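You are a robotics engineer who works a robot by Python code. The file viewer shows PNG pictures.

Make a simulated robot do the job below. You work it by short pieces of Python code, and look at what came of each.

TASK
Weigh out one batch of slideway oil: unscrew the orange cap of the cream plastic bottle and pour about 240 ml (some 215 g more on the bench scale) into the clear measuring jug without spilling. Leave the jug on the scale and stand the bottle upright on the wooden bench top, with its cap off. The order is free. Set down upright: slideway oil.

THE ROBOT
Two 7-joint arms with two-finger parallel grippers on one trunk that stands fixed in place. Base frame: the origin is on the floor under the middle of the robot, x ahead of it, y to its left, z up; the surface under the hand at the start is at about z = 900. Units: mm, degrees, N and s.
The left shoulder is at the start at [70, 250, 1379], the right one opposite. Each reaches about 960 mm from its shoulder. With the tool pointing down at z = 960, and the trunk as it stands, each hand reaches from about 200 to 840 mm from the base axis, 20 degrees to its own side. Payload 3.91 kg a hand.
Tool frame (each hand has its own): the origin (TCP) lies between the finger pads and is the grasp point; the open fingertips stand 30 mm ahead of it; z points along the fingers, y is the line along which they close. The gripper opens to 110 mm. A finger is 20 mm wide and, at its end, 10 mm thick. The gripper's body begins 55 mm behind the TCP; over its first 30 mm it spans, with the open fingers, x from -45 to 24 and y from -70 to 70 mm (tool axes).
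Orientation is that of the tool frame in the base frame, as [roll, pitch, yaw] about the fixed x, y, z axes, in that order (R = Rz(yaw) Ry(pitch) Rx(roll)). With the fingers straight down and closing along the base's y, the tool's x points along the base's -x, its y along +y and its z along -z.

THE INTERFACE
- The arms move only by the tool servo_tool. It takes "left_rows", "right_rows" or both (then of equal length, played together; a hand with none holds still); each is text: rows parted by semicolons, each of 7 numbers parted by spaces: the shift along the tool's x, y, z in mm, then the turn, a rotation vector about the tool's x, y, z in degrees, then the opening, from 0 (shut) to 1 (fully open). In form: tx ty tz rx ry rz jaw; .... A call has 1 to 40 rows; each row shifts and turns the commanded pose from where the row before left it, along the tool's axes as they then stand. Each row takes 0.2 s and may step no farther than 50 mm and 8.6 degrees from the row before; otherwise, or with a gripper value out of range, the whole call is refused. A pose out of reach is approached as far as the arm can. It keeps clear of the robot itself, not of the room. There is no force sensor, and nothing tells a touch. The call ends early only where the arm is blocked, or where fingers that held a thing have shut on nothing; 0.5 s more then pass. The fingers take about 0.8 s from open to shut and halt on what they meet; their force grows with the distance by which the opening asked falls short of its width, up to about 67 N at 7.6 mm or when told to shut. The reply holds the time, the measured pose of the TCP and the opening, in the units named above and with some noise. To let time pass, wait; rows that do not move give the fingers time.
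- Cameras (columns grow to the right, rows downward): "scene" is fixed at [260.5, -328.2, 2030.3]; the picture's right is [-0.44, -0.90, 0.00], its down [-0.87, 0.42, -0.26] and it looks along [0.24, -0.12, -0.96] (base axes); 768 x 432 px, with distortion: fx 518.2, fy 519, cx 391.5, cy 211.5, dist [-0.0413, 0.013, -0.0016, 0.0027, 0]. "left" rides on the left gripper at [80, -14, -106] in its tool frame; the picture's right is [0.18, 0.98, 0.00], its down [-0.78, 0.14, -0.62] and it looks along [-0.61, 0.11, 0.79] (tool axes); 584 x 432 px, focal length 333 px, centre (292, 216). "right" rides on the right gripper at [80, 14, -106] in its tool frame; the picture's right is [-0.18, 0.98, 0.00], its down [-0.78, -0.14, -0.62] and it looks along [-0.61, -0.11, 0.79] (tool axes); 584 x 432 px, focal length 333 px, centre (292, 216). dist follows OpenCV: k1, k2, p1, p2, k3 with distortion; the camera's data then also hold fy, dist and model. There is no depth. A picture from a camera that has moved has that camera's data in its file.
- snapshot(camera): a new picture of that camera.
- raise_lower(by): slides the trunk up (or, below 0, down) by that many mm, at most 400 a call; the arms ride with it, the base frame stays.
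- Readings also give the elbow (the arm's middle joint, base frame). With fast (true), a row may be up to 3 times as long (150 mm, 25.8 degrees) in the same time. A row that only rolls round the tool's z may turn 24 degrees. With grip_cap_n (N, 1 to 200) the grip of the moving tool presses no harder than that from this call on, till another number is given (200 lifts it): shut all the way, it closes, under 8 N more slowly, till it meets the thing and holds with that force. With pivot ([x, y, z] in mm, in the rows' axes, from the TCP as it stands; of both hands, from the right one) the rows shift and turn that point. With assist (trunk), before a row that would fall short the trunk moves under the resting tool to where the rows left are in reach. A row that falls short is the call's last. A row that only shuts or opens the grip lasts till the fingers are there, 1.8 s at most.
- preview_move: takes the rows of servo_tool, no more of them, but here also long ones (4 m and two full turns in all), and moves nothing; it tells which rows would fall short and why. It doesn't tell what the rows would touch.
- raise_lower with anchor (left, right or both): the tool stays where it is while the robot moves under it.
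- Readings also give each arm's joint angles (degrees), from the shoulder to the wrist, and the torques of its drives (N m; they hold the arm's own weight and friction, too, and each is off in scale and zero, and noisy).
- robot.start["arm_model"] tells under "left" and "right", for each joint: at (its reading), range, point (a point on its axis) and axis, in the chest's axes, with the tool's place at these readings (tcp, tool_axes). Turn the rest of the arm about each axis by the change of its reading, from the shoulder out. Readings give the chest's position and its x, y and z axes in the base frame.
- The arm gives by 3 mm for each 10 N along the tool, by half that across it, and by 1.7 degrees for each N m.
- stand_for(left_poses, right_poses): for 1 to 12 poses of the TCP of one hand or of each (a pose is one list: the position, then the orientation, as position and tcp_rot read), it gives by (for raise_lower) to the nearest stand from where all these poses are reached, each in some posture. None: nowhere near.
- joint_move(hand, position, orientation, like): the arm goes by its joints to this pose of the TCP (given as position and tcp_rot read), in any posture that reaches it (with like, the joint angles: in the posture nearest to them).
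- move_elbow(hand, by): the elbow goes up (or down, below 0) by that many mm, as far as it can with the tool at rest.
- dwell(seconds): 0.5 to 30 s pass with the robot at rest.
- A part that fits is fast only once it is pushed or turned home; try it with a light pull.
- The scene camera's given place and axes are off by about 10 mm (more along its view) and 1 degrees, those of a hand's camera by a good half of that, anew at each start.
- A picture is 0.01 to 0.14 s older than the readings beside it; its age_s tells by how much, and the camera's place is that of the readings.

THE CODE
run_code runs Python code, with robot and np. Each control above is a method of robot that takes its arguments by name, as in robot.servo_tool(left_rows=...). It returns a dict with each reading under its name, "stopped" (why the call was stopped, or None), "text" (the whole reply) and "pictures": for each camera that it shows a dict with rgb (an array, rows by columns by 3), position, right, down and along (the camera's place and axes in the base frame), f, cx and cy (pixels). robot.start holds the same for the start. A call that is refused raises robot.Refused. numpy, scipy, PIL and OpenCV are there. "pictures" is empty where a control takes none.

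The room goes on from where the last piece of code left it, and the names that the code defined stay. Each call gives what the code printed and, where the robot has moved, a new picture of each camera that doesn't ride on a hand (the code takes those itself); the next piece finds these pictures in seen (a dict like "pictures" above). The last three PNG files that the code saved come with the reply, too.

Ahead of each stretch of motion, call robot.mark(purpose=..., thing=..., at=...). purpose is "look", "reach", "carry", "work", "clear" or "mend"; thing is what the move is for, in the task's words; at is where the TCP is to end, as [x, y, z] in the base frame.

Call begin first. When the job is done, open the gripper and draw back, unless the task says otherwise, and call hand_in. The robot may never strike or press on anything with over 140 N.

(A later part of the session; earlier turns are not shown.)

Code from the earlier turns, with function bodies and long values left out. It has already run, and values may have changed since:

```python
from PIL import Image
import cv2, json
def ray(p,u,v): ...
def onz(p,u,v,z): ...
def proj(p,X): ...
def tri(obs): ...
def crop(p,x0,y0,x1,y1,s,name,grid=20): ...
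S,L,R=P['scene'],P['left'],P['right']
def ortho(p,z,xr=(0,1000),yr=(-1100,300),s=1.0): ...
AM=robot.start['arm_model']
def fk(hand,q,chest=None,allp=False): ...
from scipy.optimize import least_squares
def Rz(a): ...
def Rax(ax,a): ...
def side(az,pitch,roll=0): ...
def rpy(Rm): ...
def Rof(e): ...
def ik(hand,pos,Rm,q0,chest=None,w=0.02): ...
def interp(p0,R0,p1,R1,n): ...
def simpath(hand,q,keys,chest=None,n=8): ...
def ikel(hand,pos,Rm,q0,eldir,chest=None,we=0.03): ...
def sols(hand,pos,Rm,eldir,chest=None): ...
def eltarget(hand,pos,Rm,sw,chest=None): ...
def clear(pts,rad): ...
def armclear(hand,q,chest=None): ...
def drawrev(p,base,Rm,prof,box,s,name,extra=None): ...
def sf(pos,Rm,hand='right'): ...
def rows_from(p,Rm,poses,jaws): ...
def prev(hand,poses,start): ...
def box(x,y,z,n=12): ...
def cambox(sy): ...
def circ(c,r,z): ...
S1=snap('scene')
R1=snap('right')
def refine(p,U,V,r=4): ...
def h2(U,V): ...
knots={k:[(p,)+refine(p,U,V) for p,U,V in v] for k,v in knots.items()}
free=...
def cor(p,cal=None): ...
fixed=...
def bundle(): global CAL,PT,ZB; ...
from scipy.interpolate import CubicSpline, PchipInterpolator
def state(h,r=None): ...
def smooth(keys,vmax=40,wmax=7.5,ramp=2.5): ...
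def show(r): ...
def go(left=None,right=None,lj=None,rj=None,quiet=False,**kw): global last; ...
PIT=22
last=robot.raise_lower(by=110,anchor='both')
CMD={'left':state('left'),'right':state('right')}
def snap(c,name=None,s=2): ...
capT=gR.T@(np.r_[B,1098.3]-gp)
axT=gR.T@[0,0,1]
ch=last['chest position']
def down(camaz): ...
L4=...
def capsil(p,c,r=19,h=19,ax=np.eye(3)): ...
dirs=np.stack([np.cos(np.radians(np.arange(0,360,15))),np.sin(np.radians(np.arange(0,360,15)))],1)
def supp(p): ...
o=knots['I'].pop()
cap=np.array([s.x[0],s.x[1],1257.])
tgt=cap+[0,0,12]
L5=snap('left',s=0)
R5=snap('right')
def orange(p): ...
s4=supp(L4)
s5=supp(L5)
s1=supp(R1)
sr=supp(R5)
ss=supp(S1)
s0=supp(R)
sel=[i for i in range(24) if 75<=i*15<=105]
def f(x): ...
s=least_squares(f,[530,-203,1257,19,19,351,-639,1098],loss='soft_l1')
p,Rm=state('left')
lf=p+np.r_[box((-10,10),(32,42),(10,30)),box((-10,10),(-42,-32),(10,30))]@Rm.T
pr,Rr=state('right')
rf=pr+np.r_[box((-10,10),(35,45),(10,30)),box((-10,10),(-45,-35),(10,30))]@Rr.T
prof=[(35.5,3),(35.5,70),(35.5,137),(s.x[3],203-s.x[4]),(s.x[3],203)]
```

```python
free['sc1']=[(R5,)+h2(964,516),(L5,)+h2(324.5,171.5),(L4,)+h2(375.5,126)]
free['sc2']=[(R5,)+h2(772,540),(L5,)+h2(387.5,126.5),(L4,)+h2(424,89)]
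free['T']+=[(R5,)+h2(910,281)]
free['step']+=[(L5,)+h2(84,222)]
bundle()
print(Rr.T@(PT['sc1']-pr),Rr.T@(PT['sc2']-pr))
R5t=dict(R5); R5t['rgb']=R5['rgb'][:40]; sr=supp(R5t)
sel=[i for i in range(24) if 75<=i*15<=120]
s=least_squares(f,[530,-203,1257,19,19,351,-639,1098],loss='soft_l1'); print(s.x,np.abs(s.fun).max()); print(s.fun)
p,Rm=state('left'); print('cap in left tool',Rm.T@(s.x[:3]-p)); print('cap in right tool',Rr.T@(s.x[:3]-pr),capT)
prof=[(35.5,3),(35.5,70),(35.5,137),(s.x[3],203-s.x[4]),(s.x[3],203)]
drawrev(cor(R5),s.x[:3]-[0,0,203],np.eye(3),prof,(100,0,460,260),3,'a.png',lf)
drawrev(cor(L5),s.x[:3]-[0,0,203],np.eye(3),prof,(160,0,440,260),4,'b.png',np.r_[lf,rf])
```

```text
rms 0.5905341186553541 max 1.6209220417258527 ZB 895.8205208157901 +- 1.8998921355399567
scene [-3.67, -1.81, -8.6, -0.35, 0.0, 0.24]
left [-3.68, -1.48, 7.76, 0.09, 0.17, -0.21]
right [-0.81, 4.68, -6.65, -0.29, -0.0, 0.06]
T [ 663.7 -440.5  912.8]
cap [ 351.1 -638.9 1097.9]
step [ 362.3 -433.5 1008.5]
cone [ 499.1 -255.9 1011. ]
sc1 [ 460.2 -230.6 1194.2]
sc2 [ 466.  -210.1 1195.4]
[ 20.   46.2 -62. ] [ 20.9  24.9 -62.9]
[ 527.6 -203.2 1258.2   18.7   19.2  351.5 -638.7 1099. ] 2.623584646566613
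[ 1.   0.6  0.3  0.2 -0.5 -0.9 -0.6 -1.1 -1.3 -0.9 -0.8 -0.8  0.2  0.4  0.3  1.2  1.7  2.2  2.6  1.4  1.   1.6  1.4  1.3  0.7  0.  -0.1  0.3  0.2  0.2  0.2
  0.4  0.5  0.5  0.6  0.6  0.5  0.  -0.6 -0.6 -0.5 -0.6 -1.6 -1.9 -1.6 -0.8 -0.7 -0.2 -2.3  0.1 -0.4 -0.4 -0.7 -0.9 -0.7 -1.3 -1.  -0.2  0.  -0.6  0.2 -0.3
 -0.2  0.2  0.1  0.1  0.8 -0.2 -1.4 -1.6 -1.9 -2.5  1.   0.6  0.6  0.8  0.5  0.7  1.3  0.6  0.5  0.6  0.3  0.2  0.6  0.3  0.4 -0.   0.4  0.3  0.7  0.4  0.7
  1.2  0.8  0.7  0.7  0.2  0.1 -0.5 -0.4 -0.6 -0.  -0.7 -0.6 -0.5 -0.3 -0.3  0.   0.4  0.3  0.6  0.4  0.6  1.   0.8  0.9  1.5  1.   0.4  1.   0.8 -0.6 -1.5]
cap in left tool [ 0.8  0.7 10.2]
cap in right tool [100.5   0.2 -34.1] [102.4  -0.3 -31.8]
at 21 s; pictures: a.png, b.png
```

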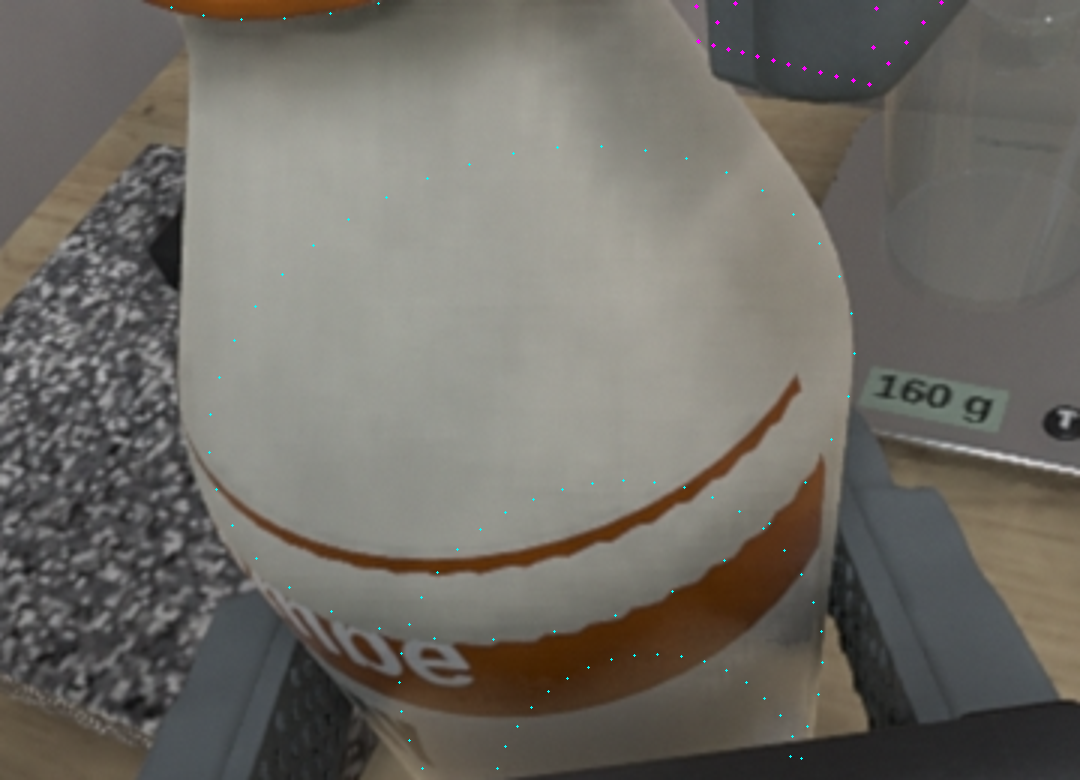

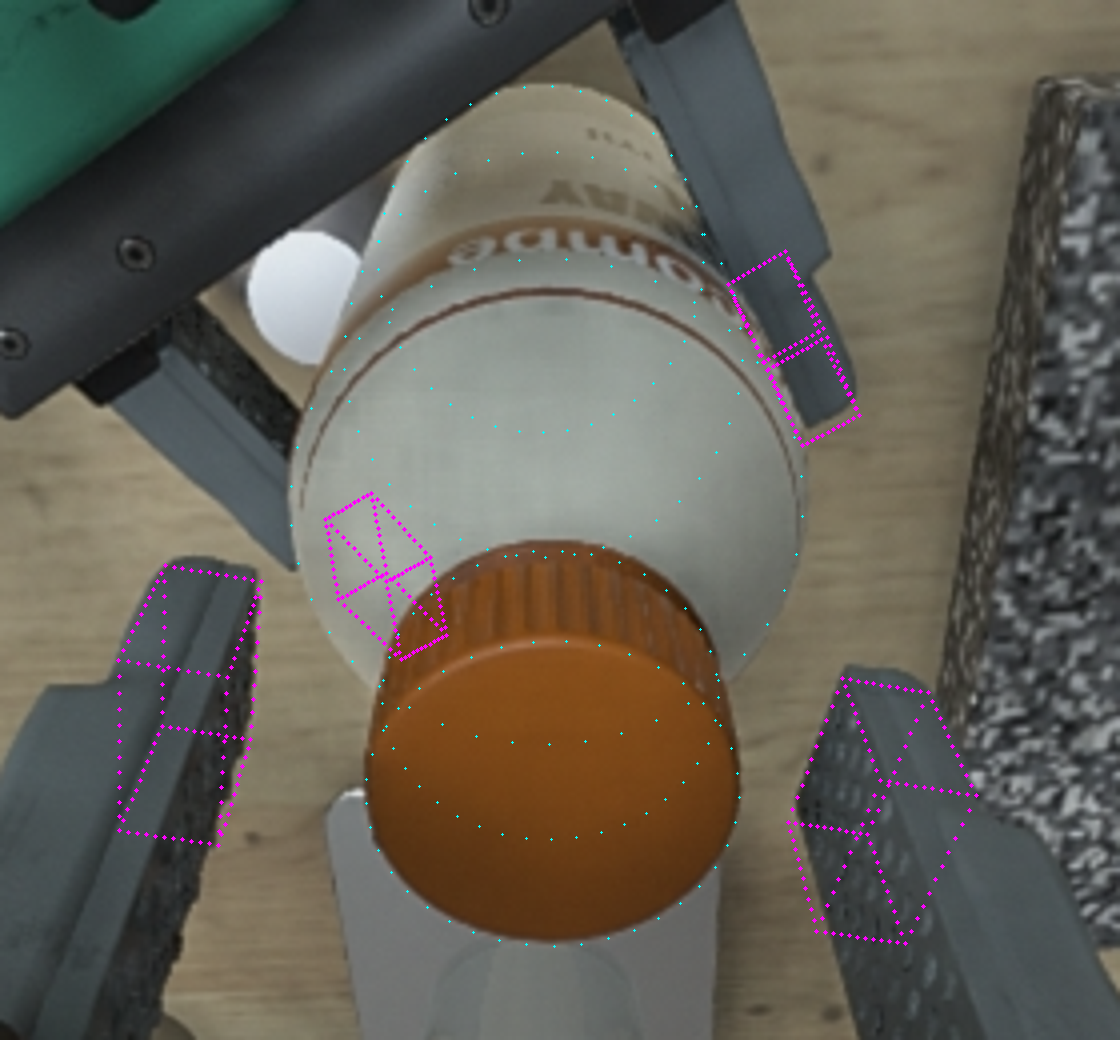

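```python
cap=s.x[:3].copy(); capT=Rr.T@(cap-pr)
c0=CMD['left'][0]+np.r_[(cap-p)[:2],3.0]
robot.mark(purpose='work',thing='orange cap',at=[float(v) for v in c0+[0,0,3]])
steps=[4,8,12,16]+[20]*12+[16,12,7]
ang=np.cumsum(steps); print(ang[-1])
go(left=[(c0,down(122))]*2,lj=[0.5,0.0])
L6=snap('left',s=0)
if 32<last['left_opening']<40:
    go(left=[(c0+[0,0,a/360*3.0],down(122+a)) for a in ang],fast=True)
L7=snap('left');R7=snap('right')
Image.fromarray(L6['rgb']).save('a.png')
```

```text
315
t 22.5 stopped None
left [527.4, -203.7, 1271.2] [-180.0, 0.2, 121.6] open 36.4 q [84.7, -9.4, -87.5, 74.2, -96.2, 91.5, -155.0] el [459.0, 163.5, 1455.3] 
    tq [24.2, -0.85, 8.91, 0.65, 0.02, 0.2, 0.27]
right [521.9, -200.7, 1152.0] [-180.0, -67.8, -17.3] open 70.1 q [2.3, 23.8, -37.4, 123.9, 141.9, 75.0, 61.3] el [101.5, -400.3, 1121.5] 
    tq [10.86, 3.67, 3.76, 10.96, -1.41, -0.77, 0.24]
left dev [-0.7  0.1 -0.8] [-0.2 -0.1 -0.4]
t 26.6 stopped None
left [528.6, -203.1, 1273.6] [-180.0, 0.4, 76.8] open 36.4 q [76.4, -10.6, -76.8, 74.1, -107.5, 100.6, 158.2] el [448.0, 155.5, 1400.7] 
    tq [24.22, -2.36, 8.87, 1.89, -0.18, 0.16, 0.19]
right [522.0, -200.4, 1152.0] [-179.6, -67.8, -18.4] open 70.1 q [2.3, 23.3, -37.3, 123.8, 141.4, 75.4, 61.4] el [102.0, -395.4, 1115.5] 
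    tq [11.55, 2.91, 2.66, 11.14, -1.36, -0.8, 0.04]
left dev [ 0.5  0.7 -1. ] [-0.4  0.1 -0.2]
at 27 s; pictures: scene, left.png, right.png, a.png
```

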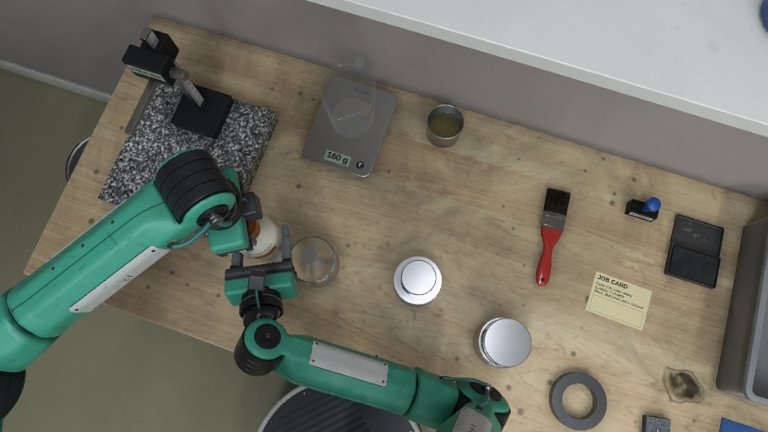

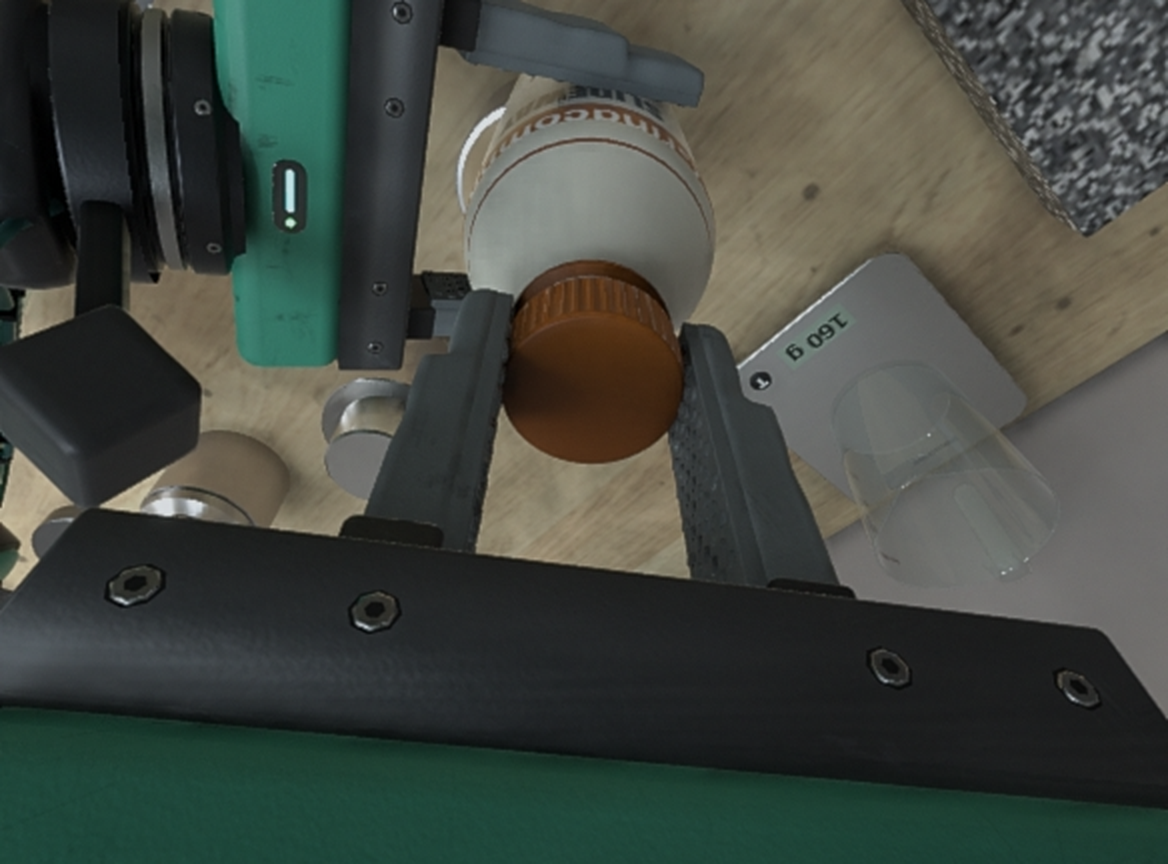

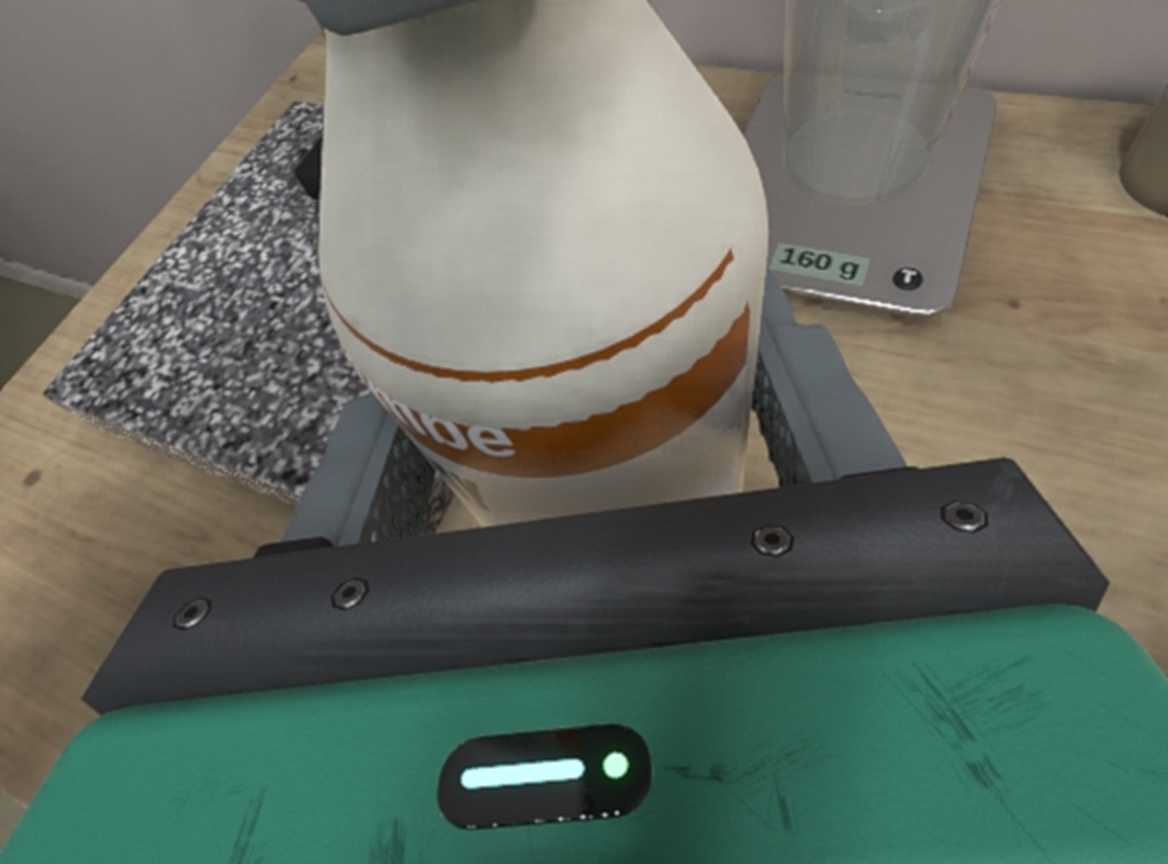

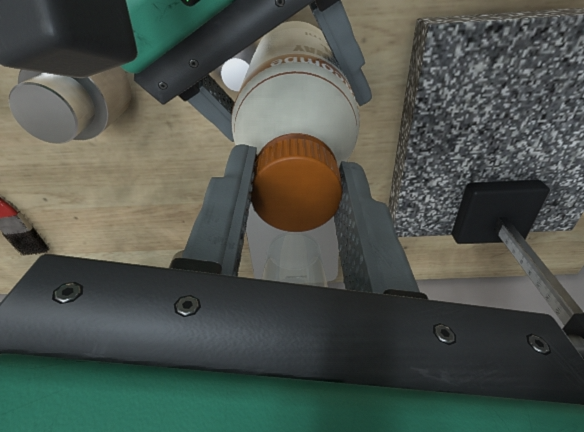

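```python
before=last
c1,Rc1=CMD['left']
robot.mark(purpose='work',thing='orange cap',at=[float(v) for v in c1+[0,0,5]])
go(left=[(c1+[0,0,2.5],Rc1),(c1+[0,0,5],Rc1)])
for h in ['left','right']: print(h,state(h)[0]-state(h,before)[0],np.array(last[h+'_joint torques'])-before[h+'_joint torques'])
L8=snap('left');R8=snap('right')
```

```text
t 27.3 stopped None
left [528.9, -202.9, 1280.1] [-180.0, 0.4, 76.7] open 36.4 q [76.8, -10.6, -76.4, 74.1, -107.2, 100.9, 158.2] el [453.1, 156.1, 1402.7] 
    tq [24.63, -2.97, 8.57, 2.17, 0.12, 0.2, 0.11]
right [521.8, -200.3, 1152.2] [-179.8, -67.8, -18.2] open 70.1 q [2.3, 23.4, -37.3, 123.8, 141.4, 75.5, 61.4] el [102.0, -395.4, 1115.5] 
    tq [11.58, 2.51, 2.76, 10.34, -1.4, -0.88, 0.05]
left dev [0.8 0.9 0.5] [-0.4  0.1 -0.3]
left [0.3 0.2 6.5] [ 0.4 -0.6 -0.3  0.3  0.3  0.  -0.1]
right [-0.2  0.1  0.2] [ 0.  -0.4  0.1 -0.8 -0.  -0.1  0. ]
at 27 s; pictures: scene, left.png, right.png
```

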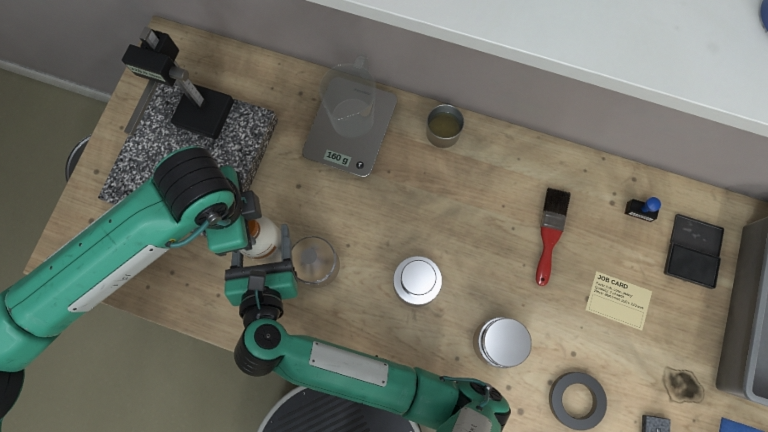

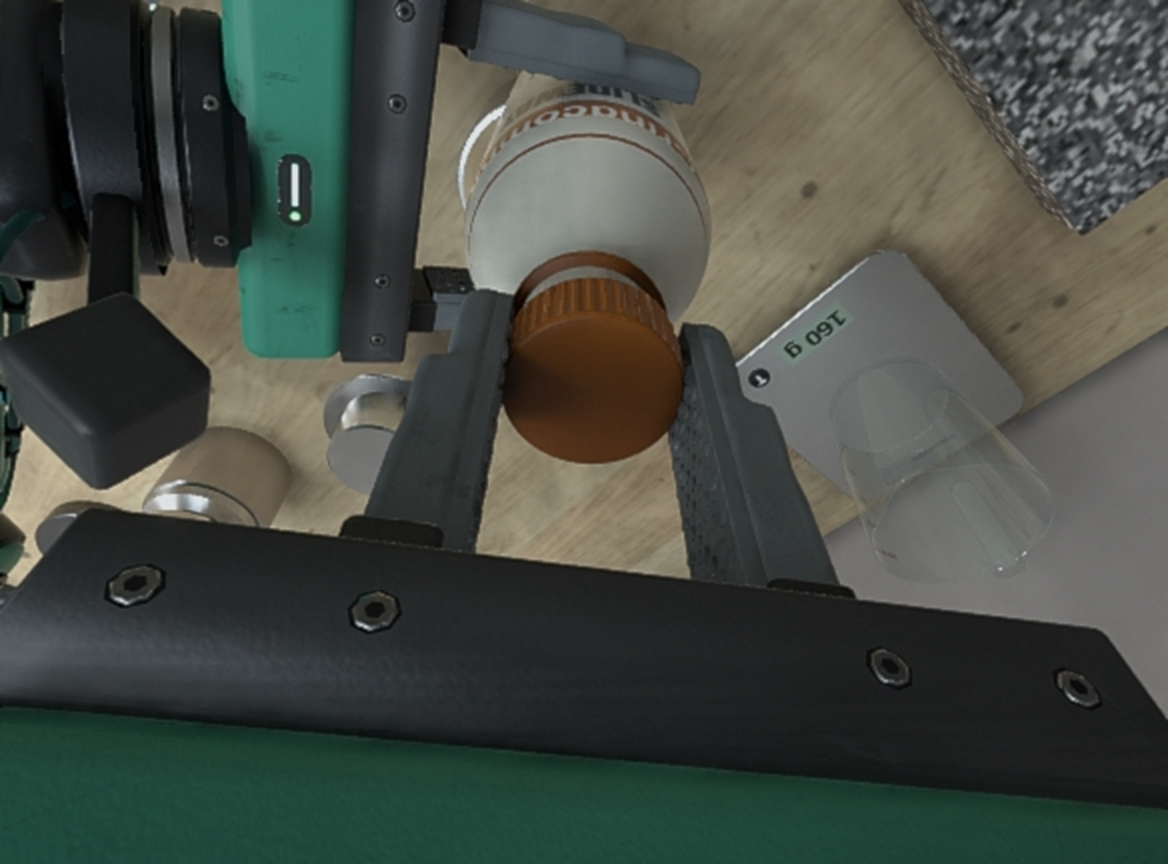

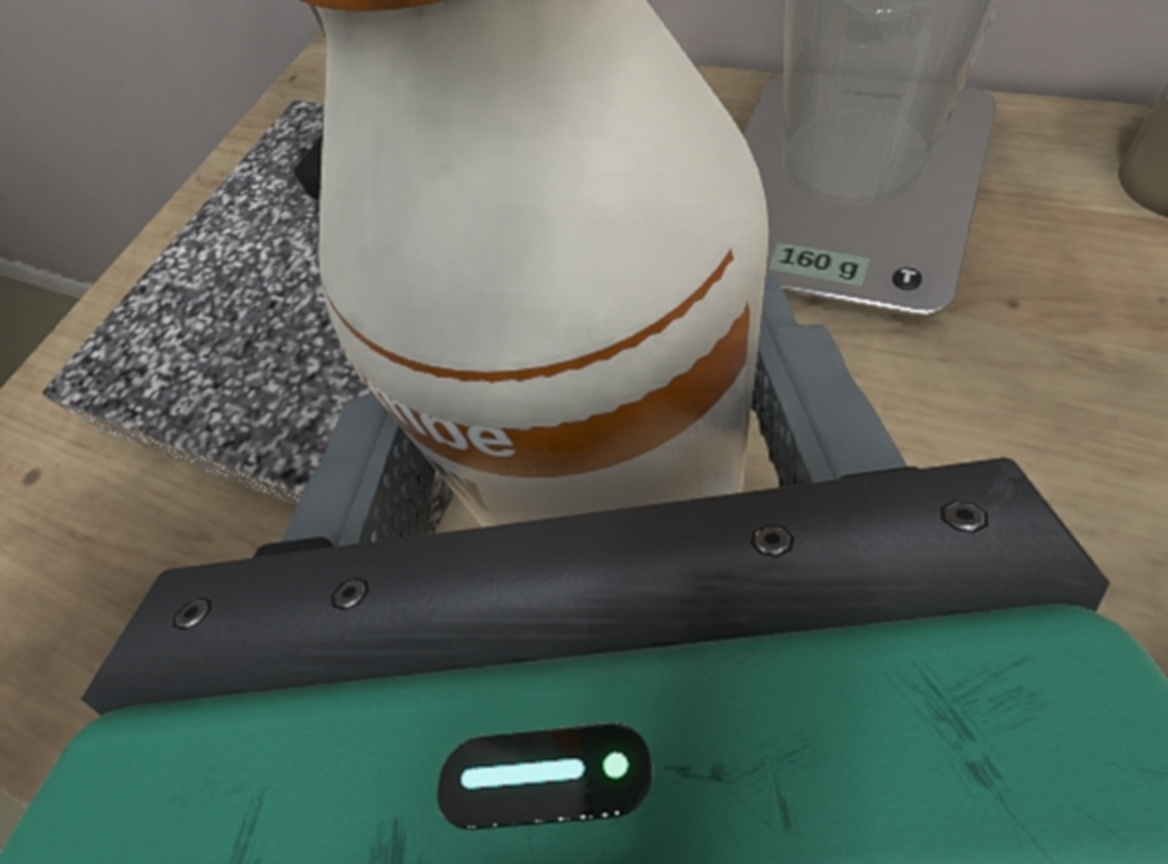

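```python
robot.mark(purpose='carry',thing='orange cap',at=[505.,-105.,927.])
c2=CMD['left'][0]
go(left=smooth([CMD['left'],(c2+[0,0,28],Rc1),(c2+[2,22,50],Rc1)],vmax=18))
L9=snap('left',s=0);R9=snap('right',s=0);S9=snap('scene',s=0)
def avg(c,n=6):
    ps=[snap(c,s=0) for i in range(n)]; p=dict(ps[-1]); p['rgb']=np.mean([q['rgb'] for q in ps],0).round().astype(np.uint8); return p
def enh(p,box):
    x0,y0,x1,y1=box; a=p['rgb'].astype(float); w=a[y0:y1,x0:x1]; lo,hi=np.percentile(w,[2,99.5]); q=dict(p); q['rgb']=np.clip((a-lo)/(hi-lo)*255,0,255).astype(np.uint8); return q
crop(L9,200,40,400,260,5,'a.png');crop(enh(L9,(390,170,540,310)),370,130,550,320,6,'b.png',10);crop(enh(S9,(310,50,390,145)),300,45,400,150,10,'c.png',10)
```

```text
t 28.8 stopped None
left [530.5, -181.2, 1329.0] [-180.0, 0.4, 76.8] open 36.4 q [82.7, -7.5, -76.0, 77.6, -100.6, 102.4, 159.7] el [459.2, 176.4, 1442.6] 
    tq [24.55, -2.65, 8.76, 1.43, 0.35, 0.29, 0.13]
right [522.3, -201.5, 1152.9] [-179.3, -68.0, -18.0] open 70.1 q [2.2, 23.8, -37.3, 124.0, 141.7, 75.0, 61.5] el [98.2, -398.5, 1120.3] 
    tq [11.08, 2.62, 3.19, 10.97, -1.42, -0.83, -0.03]
left dev [ 0.4  0.6 -0.6] [-0.4  0.1 -0.2]
at 29 s; pictures: scene, a.png, b.png, c.png
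```

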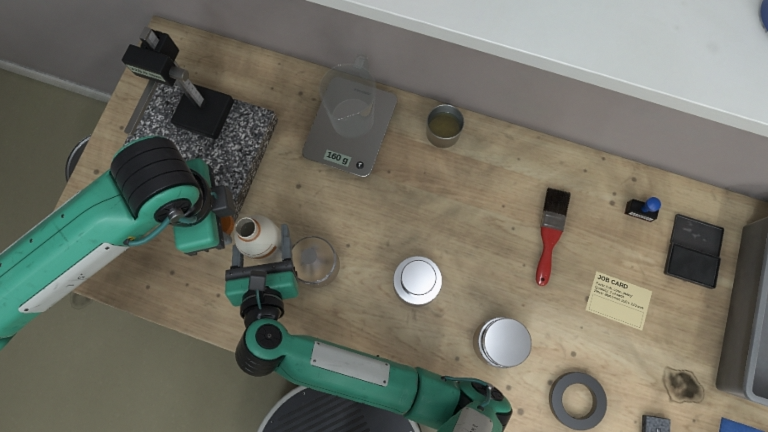

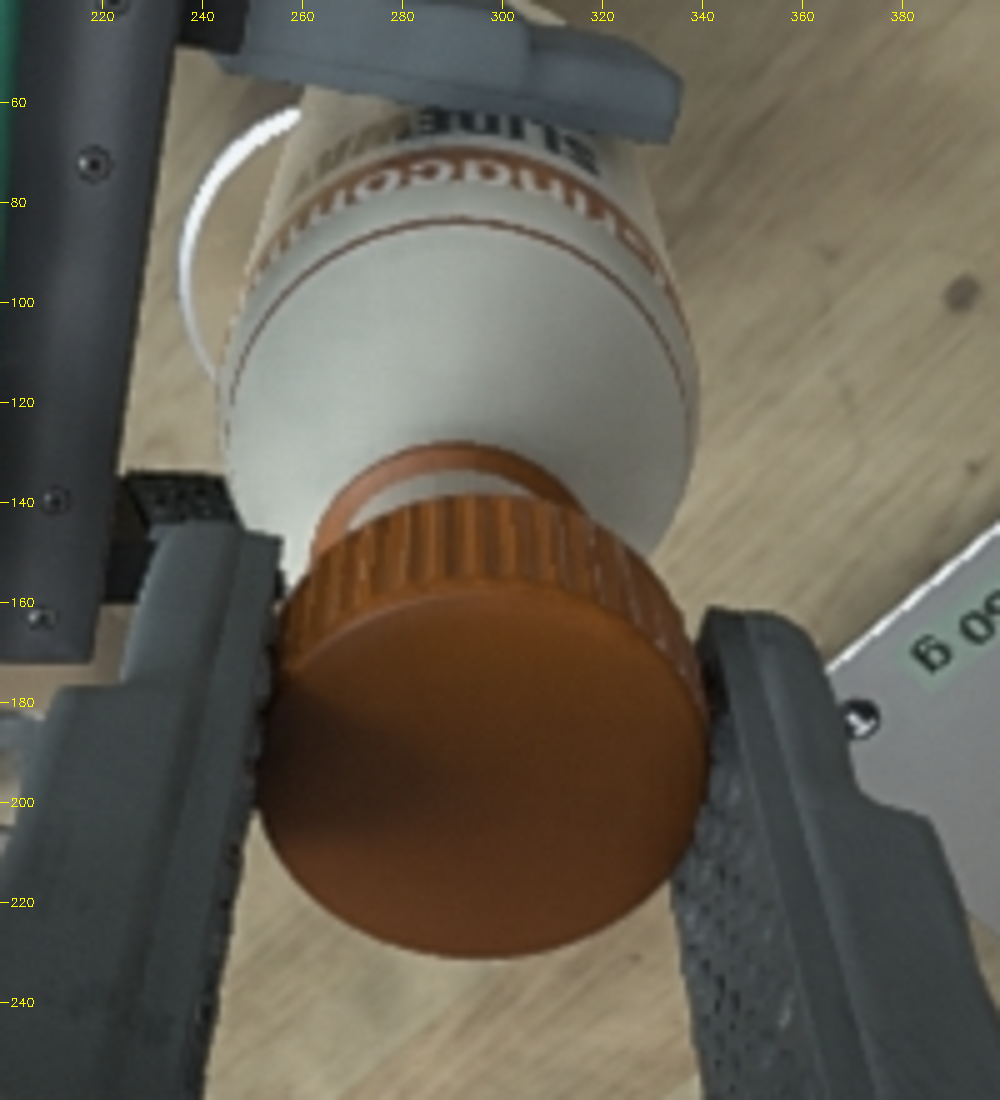

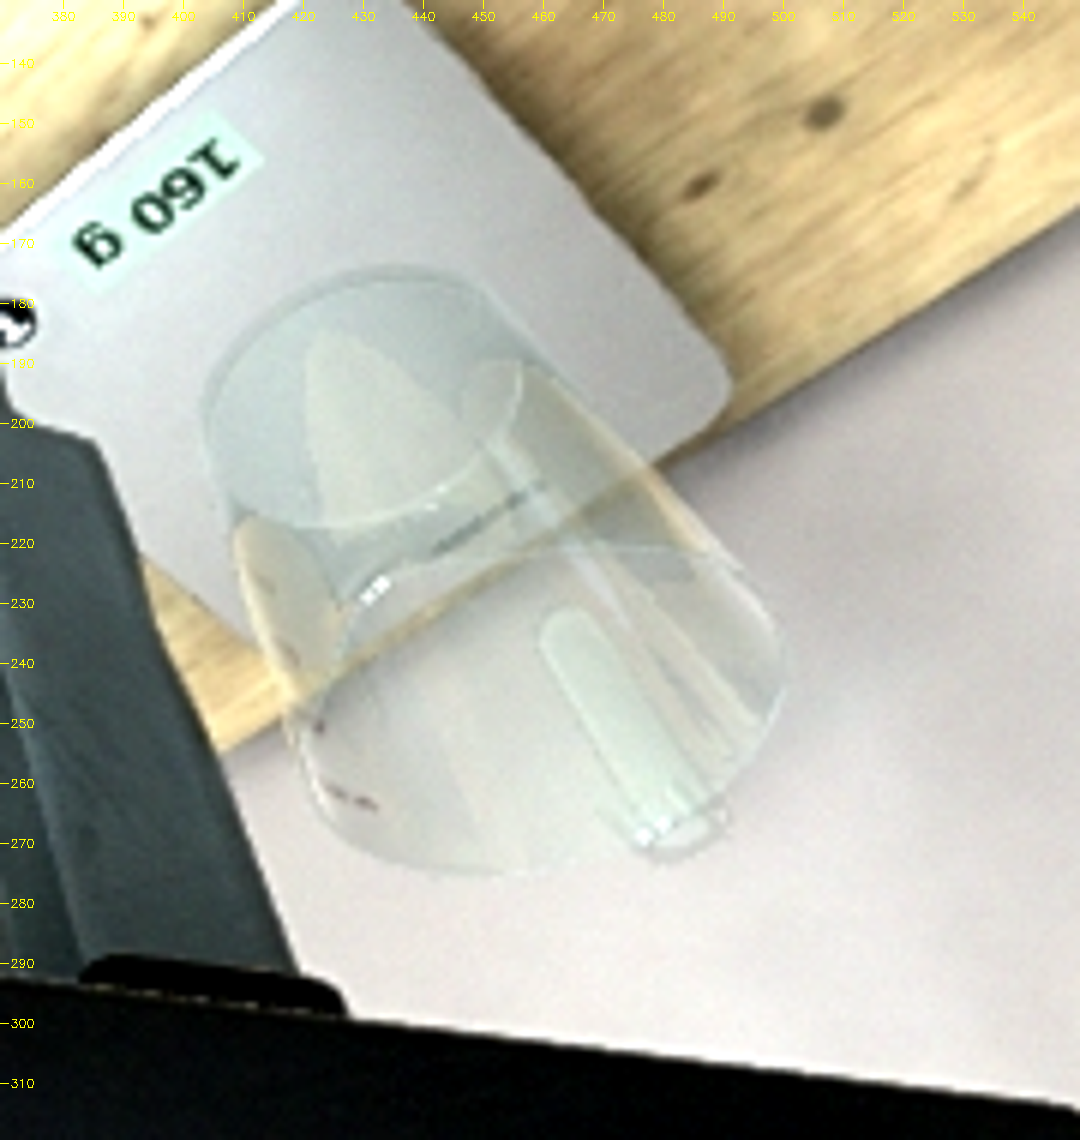

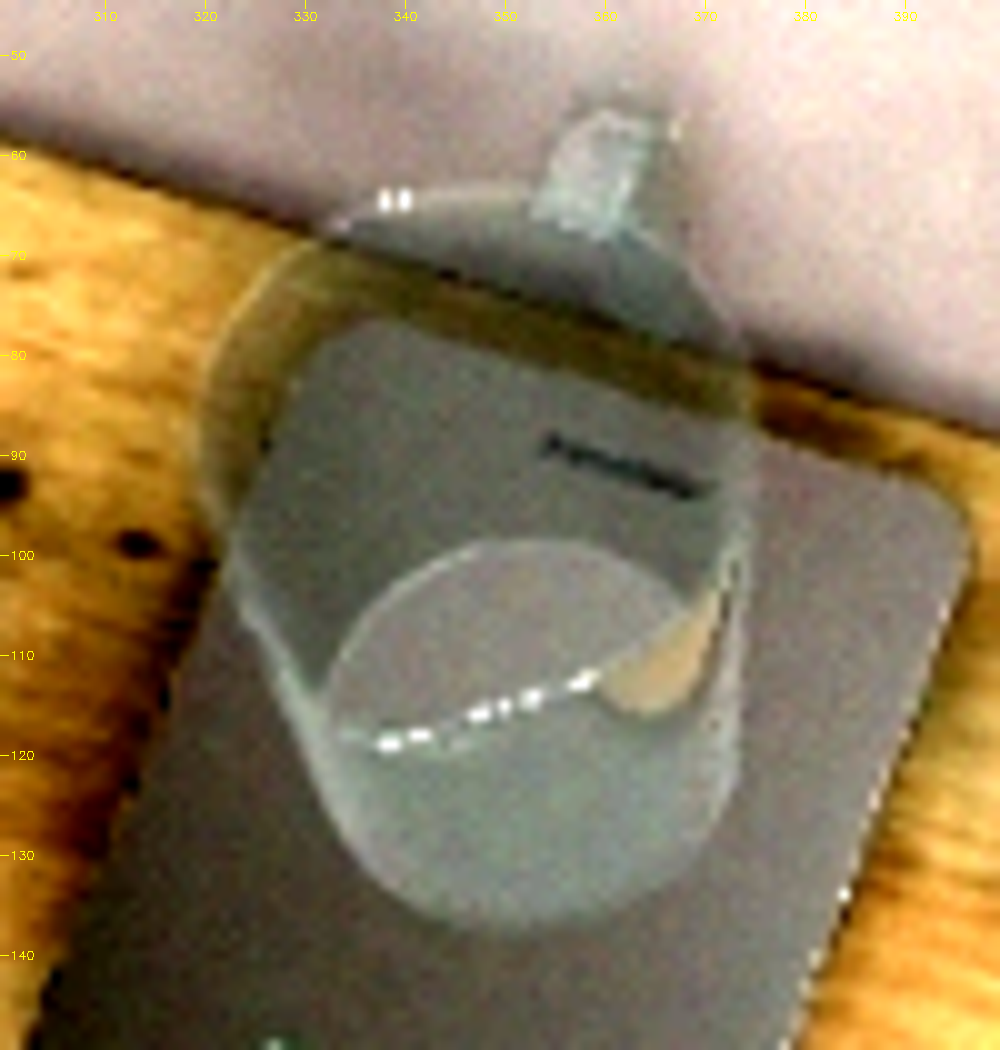

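```python
knots['N']=[(L9,)+refine(L9,506.7*2,148.3*2,6),(S1,)+refine(S1,600,187)]
knots['O']=[(L9,)+refine(L9,486*2,160.3*2,5),(S1,)+refine(S1,627,198)]
knots['F']+=[(L9,)+refine(L9,392*2,98*2,6)]
bundle()
bS=[(333,112),(340,102),(352,98.3),(364,102),(373,118),(366,132),(351,137.5),(338,133)]
bL=[(403.5,198),(412,182),(435,173.5),(452,179),(456,193),(447,209),(425,217.5)]
rS=[(319.5,88),(323,76),(331,68),(346,63),(366,70),(373,79),(375,89),(368,106),(322,99)]
rL=[(501,241),(497,230),(485,221),(495,256),(455,275),(435,273),(424,265),(420,250)]
def fitc(obs,x0):
    s=least_squares(lambda x:[np.linalg.norm(onz(cor(p),u,v,x[2])[:2]-x[:2])-x[3] for p,l in obs for u,v in l],x0); return s.x,np.abs(s.fun).max()
jb=fitc([(S9,bS),(L9,bL)],[790,-480,915,45]); jr=fitc([(S9,rS),(L9,rL)],[790,-480,1060,55]); print(jb,jr)
J=jr[0]
jp=[(jb[0][3],jb[0][2]),(J[3],J[2])]
drawrev(cor(enh(L9,(390,170,540,310))),[J[0],J[1],0],np.eye(3),jp,(370,130,550,320),5,'a.png')
drawrev(cor(enh(R9,(380,0,510,120))),[J[0],J[1],0],np.eye(3),jp,(360,0,540,170),5,'b.png')
pr,Rr=state('right'); mouth=pr+Rr@(capT-2*axT)
drawrev(cor(S9),mouth,np.eye(3),[(15.5,0),(12.5,0)],(215,195,295,275),11,'c.png')
```

```text
rms 0.6048336240593772 max 1.5727751873565885 ZB 894.791987349481 +- 1.686705855319927
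scene [-3.65, -2.93, -9.36, -0.41, -0.01, 0.19]
left [-4.02, -1.44, 7.46, 0.06, 0.26, -0.1]
right [-0.79, 4.68, -6.5, -0.3, -0.03, 0.05]
T [ 664.2 -440.5  911.9]
cap [ 351.3 -639.1 1097.5]
step [ 362.6 -433.4 1007.7]
cone [ 499.6 -255.7 1010.1]
sc1 [ 460.3 -230.4 1194.4]
sc2 [ 466.1 -210.1 1195.4]
(array([ 777.5, -474.3,  912.9,   50. ]), np.float64(2.2061091642223474)) (array([ 777.8, -474.3, 1056.5,   59.4]), np.float64(2.6078396900293654))
at 29 s; pictures: a.png, b.png, c.png
```

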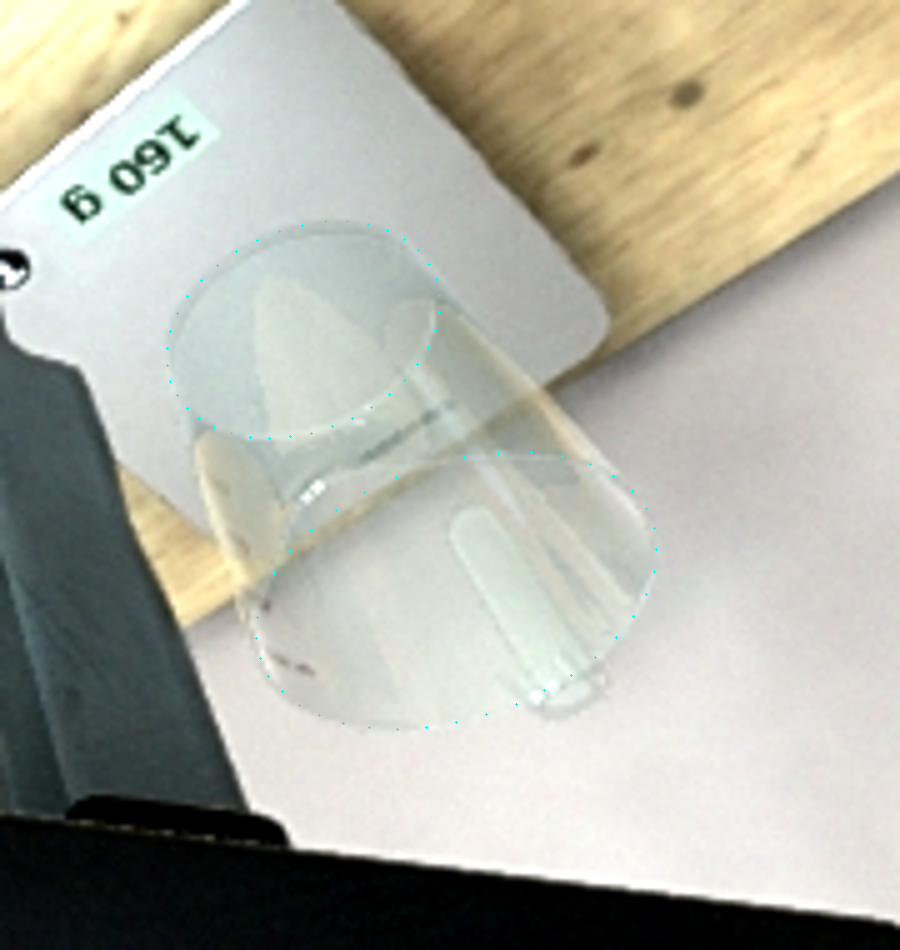

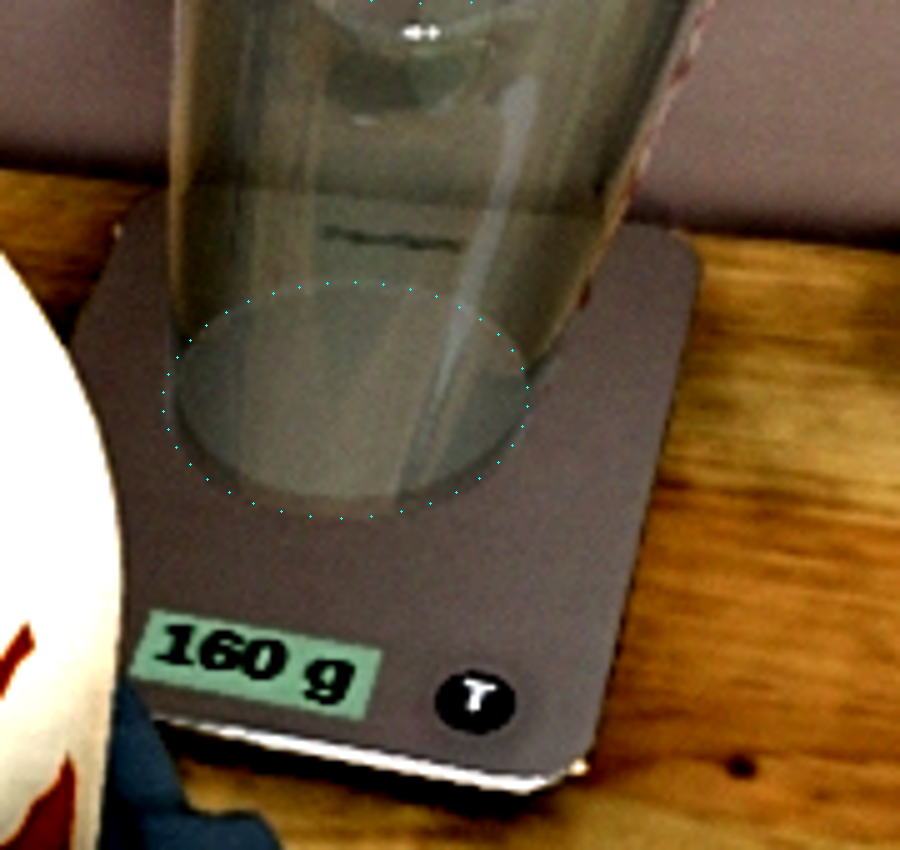

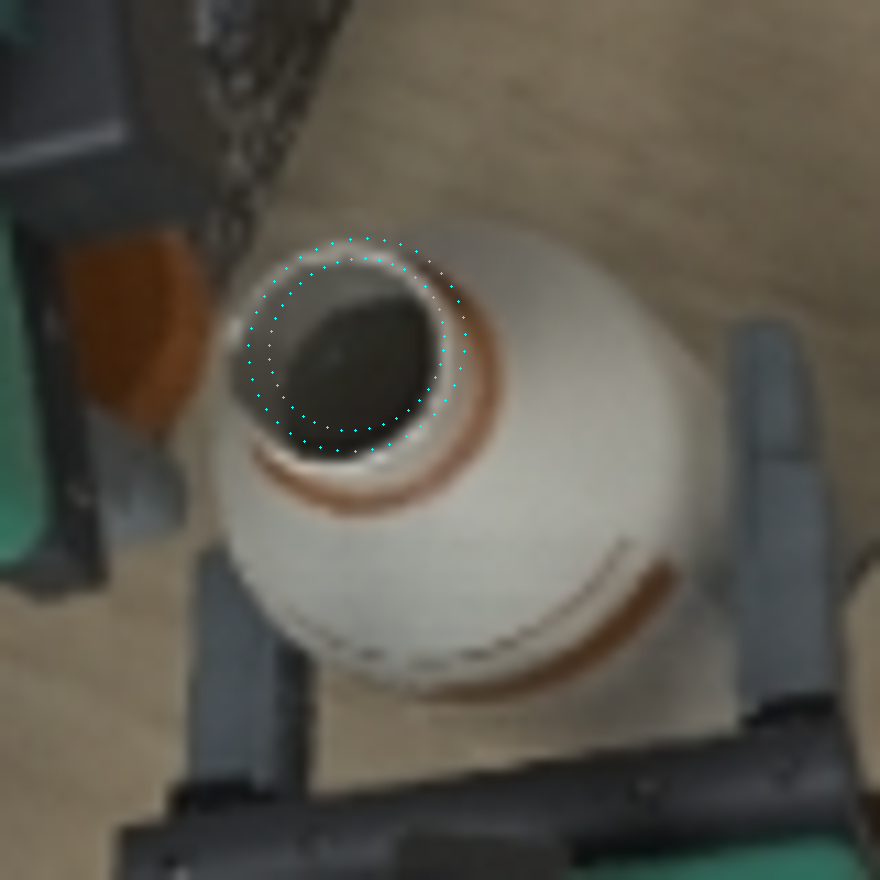

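```python
JC=np.array([777.7,-474.3]);JZ=1056.5;JR=60
PAZ=-45
mouthT=capT-2*axT
bprof=[(33,0),(35.5,5),(35.5,70),(35.5,100),(35.5,120),(35.5,137),(33,146),(29,154),(25,162),(21,170),(19,178),(19,188),(16.5,189),(16.5,201)]
th=np.linspace(0,2*np.pi,36,endpoint=False); e1=np.array([0,1.,0]); e2=np.cross(axT,e1)
hs=np.arange(0,202,3.); rs=np.interp(hs,[b[1] for b in bprof],[b[0] for b in bprof])
botT=np.concatenate([mouthT+(h-201)*axT+r*(np.outer(np.cos(th),e1)+np.outer(np.sin(th),e2)) for r,h in zip(rs,hs)])
lipT=mouthT+np.array([0,-16,0])
pd=Rz(PAZ)[:,1]
fing70=np.r_[box((-10,10),(35,50),(-55,30)),box((-10,10),(-50,-35),(-55,30))]
gripT=np.r_[box((-24,24),(-70,70),(-110,-55),25),fing70,cambox(1)]
def pourpose(t,s_,h):
    Rm=side(PAZ,PIT,-t); lip=np.r_[JC,JZ+h]-s_*pd
    return lip-Rm@lipT,Rm
def jugclear(X):
    dr=np.hypot(*(X[:,:2]-JC).T)-JR; dz=X[:,2]-JZ
    return np.hypot(dr,np.maximum(dz,0)).min()
TT=[0,15,30,45,60,75,85,95,105];SS=[105,80,52,30,22,22,22,22,22];HH=[125,105,85,62,46,35,30,26,24]
sI=PchipInterpolator(TT,SS);hI=PchipInterpolator(TT,HH)
def PP(t): return pourpose(t,float(sI(t)),float(hI(t)))
q=np.array(last['right_joint angles'])
for t in [0,10,20,30,40,50,60,70,80,90,100]:
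    p,Rm=PP(t); X=p+botT@Rm.T; q,e=ik('right',p,Rm,q,ch)
    print(t,p,'bottle-jug %.0f grip-jug %.0f wall %.0f zmin %.0f'%(jugclear(X),jugclear(p+gripT@Rm.T),(1400-(X[:,0]-X[:,1]).max())/1.414,X[:,2].min()),q,'%.1f'%e)
print('can',tri([(cor(S1),445.3,121),(cor(R1),)+h2(188,467)]))
print('gauge',tri([(cor(S1),)+h2(358,147),(cor(L4),)+h2(1050,603)]))
gx=np.mgrid[-35:35:1.5,-35:35:1.5,2:201:1.5].reshape(3,-1).T
ri=np.interp(gx[:,2],[0,5,137,146,178,201],[32,34.5,34.5,32,15,15]); vox=gx[np.hypot(gx[:,0],gx[:,1])<ri]
def held(t):
    a=np.radians(t); return ((vox[:,2]-201)*np.cos(a)-(vox[:,0]-15)*np.sin(a)<0).sum()*1.5**3/1000
print([(t,round(held(t))) for t in [0,30,40,50,55,60,65,70,75,80,82,84,86,88,90,92,95,100]])
def gt(hand,q,ptT,Rm,p):
    m=AM[hand]; Racc=np.eye(3); pts=fk(hand,q,ch,True); out=[]; X=pts[0]+pts[1]@ptT
    for i in range(7):
        a=np.array(m['axis'][i]); aw=Racc@a; out.append(aw@np.cross((X-pts[2][i])/1000,[0,0,9.81])); Racc=Racc@cv2.Rodrigues(a*np.radians(q[i]-m['at'][i]))[0]
    return np.array(out)
for q_,tq in [([-37.9, 42.5, 25.0, 140.4, 154.5, 92.6, 76.6],[-0.91,-0.28]),([-38.0, 37.6, 13.1, 128.5, 142.3, 83.8, 88.2],[-.81,-.08]),([-29.3, 34.9, 3.6, 101.4, 140.1, 65.4, 100.6],[-.74,.14]),(last['right_joint angles'],[-1.39,-.86])]:
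    print(np.round(gt('right',q_,np.array([0,0,-90]),0,0)[4:6],2).tolist(),np.round(gt('right',q_,mouthT-135*axT,0,0)[4:6],2).tolist(),tq)
```

```text
0 [ 688.1 -555.4 1077.5] bottle-jug 26 grip-jug 12 wall 68 zmin 980 [ 18.8  33.9 -18.1  77.5 152.9  54.9  75.9] 0.0
10 [ 687.  -556.5 1068.5] bottle-jug 28 grip-jug 15 wall 68 zmin 967 [ 20.6  33.8 -21.3  75.  151.   58.5  70.2] 0.0
20 [ 687.9 -555.6 1062.6] bottle-jug 24 grip-jug 11 wall 68 zmin 960 [ 22.7  33.3 -24.5  72.4 148.9  62.2  64.1] 0.0
30 [ 690.2 -553.2 1059.3] bottle-jug 16 grip-jug 3 wall 68 zmin 959 [ 24.9  32.5 -27.7  69.5 146.7  65.7  57.9] 0.0
40 [ 692.4 -551.  1056.1] bottle-jug 6 grip-jug 0 wall 68 zmin 961 [ 27.1  31.6 -30.9  66.2 144.3  68.8  51.9] 0.0
50 [ 691.4 -552.1 1057.7] bottle-jug 2 grip-jug 1 wall 68 zmin 971 [ 28.6  31.4 -33.7  64.1 142.4  71.8  45.5] 0.0
60 [ 688.6 -554.9 1064.1] bottle-jug 4 grip-jug 8 wall 68 zmin 988 [ 29.7  31.8 -36.3  63.  140.7  74.8  38.5] 0.0
70 [ 685.  -558.5 1073.9] bottle-jug 8 grip-jug 18 wall 68 zmin 1010 [ 30.6  32.6 -38.7  62.8 139.1  77.7  31.1] 0.0
80 [ 683.5 -560.  1086.3] bottle-jug 13 grip-jug 27 wall 68 zmin 1036 [ 31.6  33.4 -41.3  62.7 137.5  80.2  23.4] 0.0
90 [ 684.3 -559.1 1100. ] bottle-jug 17 grip-jug 36 wall 68 zmin 1065 [ 32.8  34.1 -43.9  62.6 135.8  82.4  15.4] 0.0
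100 [ 687.4 -556.1 1114.9] bottle-jug 22 grip-jug 38 wall 68 zmin 1073 [ 34.1  34.7 -46.6  62.6 134.   84.2   7.2] 0.0
can (array([ 658.9, -654.9,  952.2]), [1.3, 1.3])
gauge (array([ 868.8, -190.3, 1198. ]), [1.7, 1.7])
[(0, 614), (30, 608), (40, 605), (50, 599), (55, 590), (60, 576), (65, 554), (70, 520), (75, 461), (80, 361), (82, 315), (84, 268), (86, 222), (88, 177), (90, 131), (92, 94), (95, 44), (100, 9)]
[-0.92, -0.22] [-1.85, -0.45] [-0.91, -0.28]
[-0.94, -0.03] [-1.89, -0.07] [-0.81, -0.08]
[-0.81, 0.16] [-1.61, 0.32] [-0.74, 0.14]
[-0.77, -0.44] [-1.52, -0.86] [-1.39, -0.86]
at 29 s; pictures: none, as the robot has not moved
```

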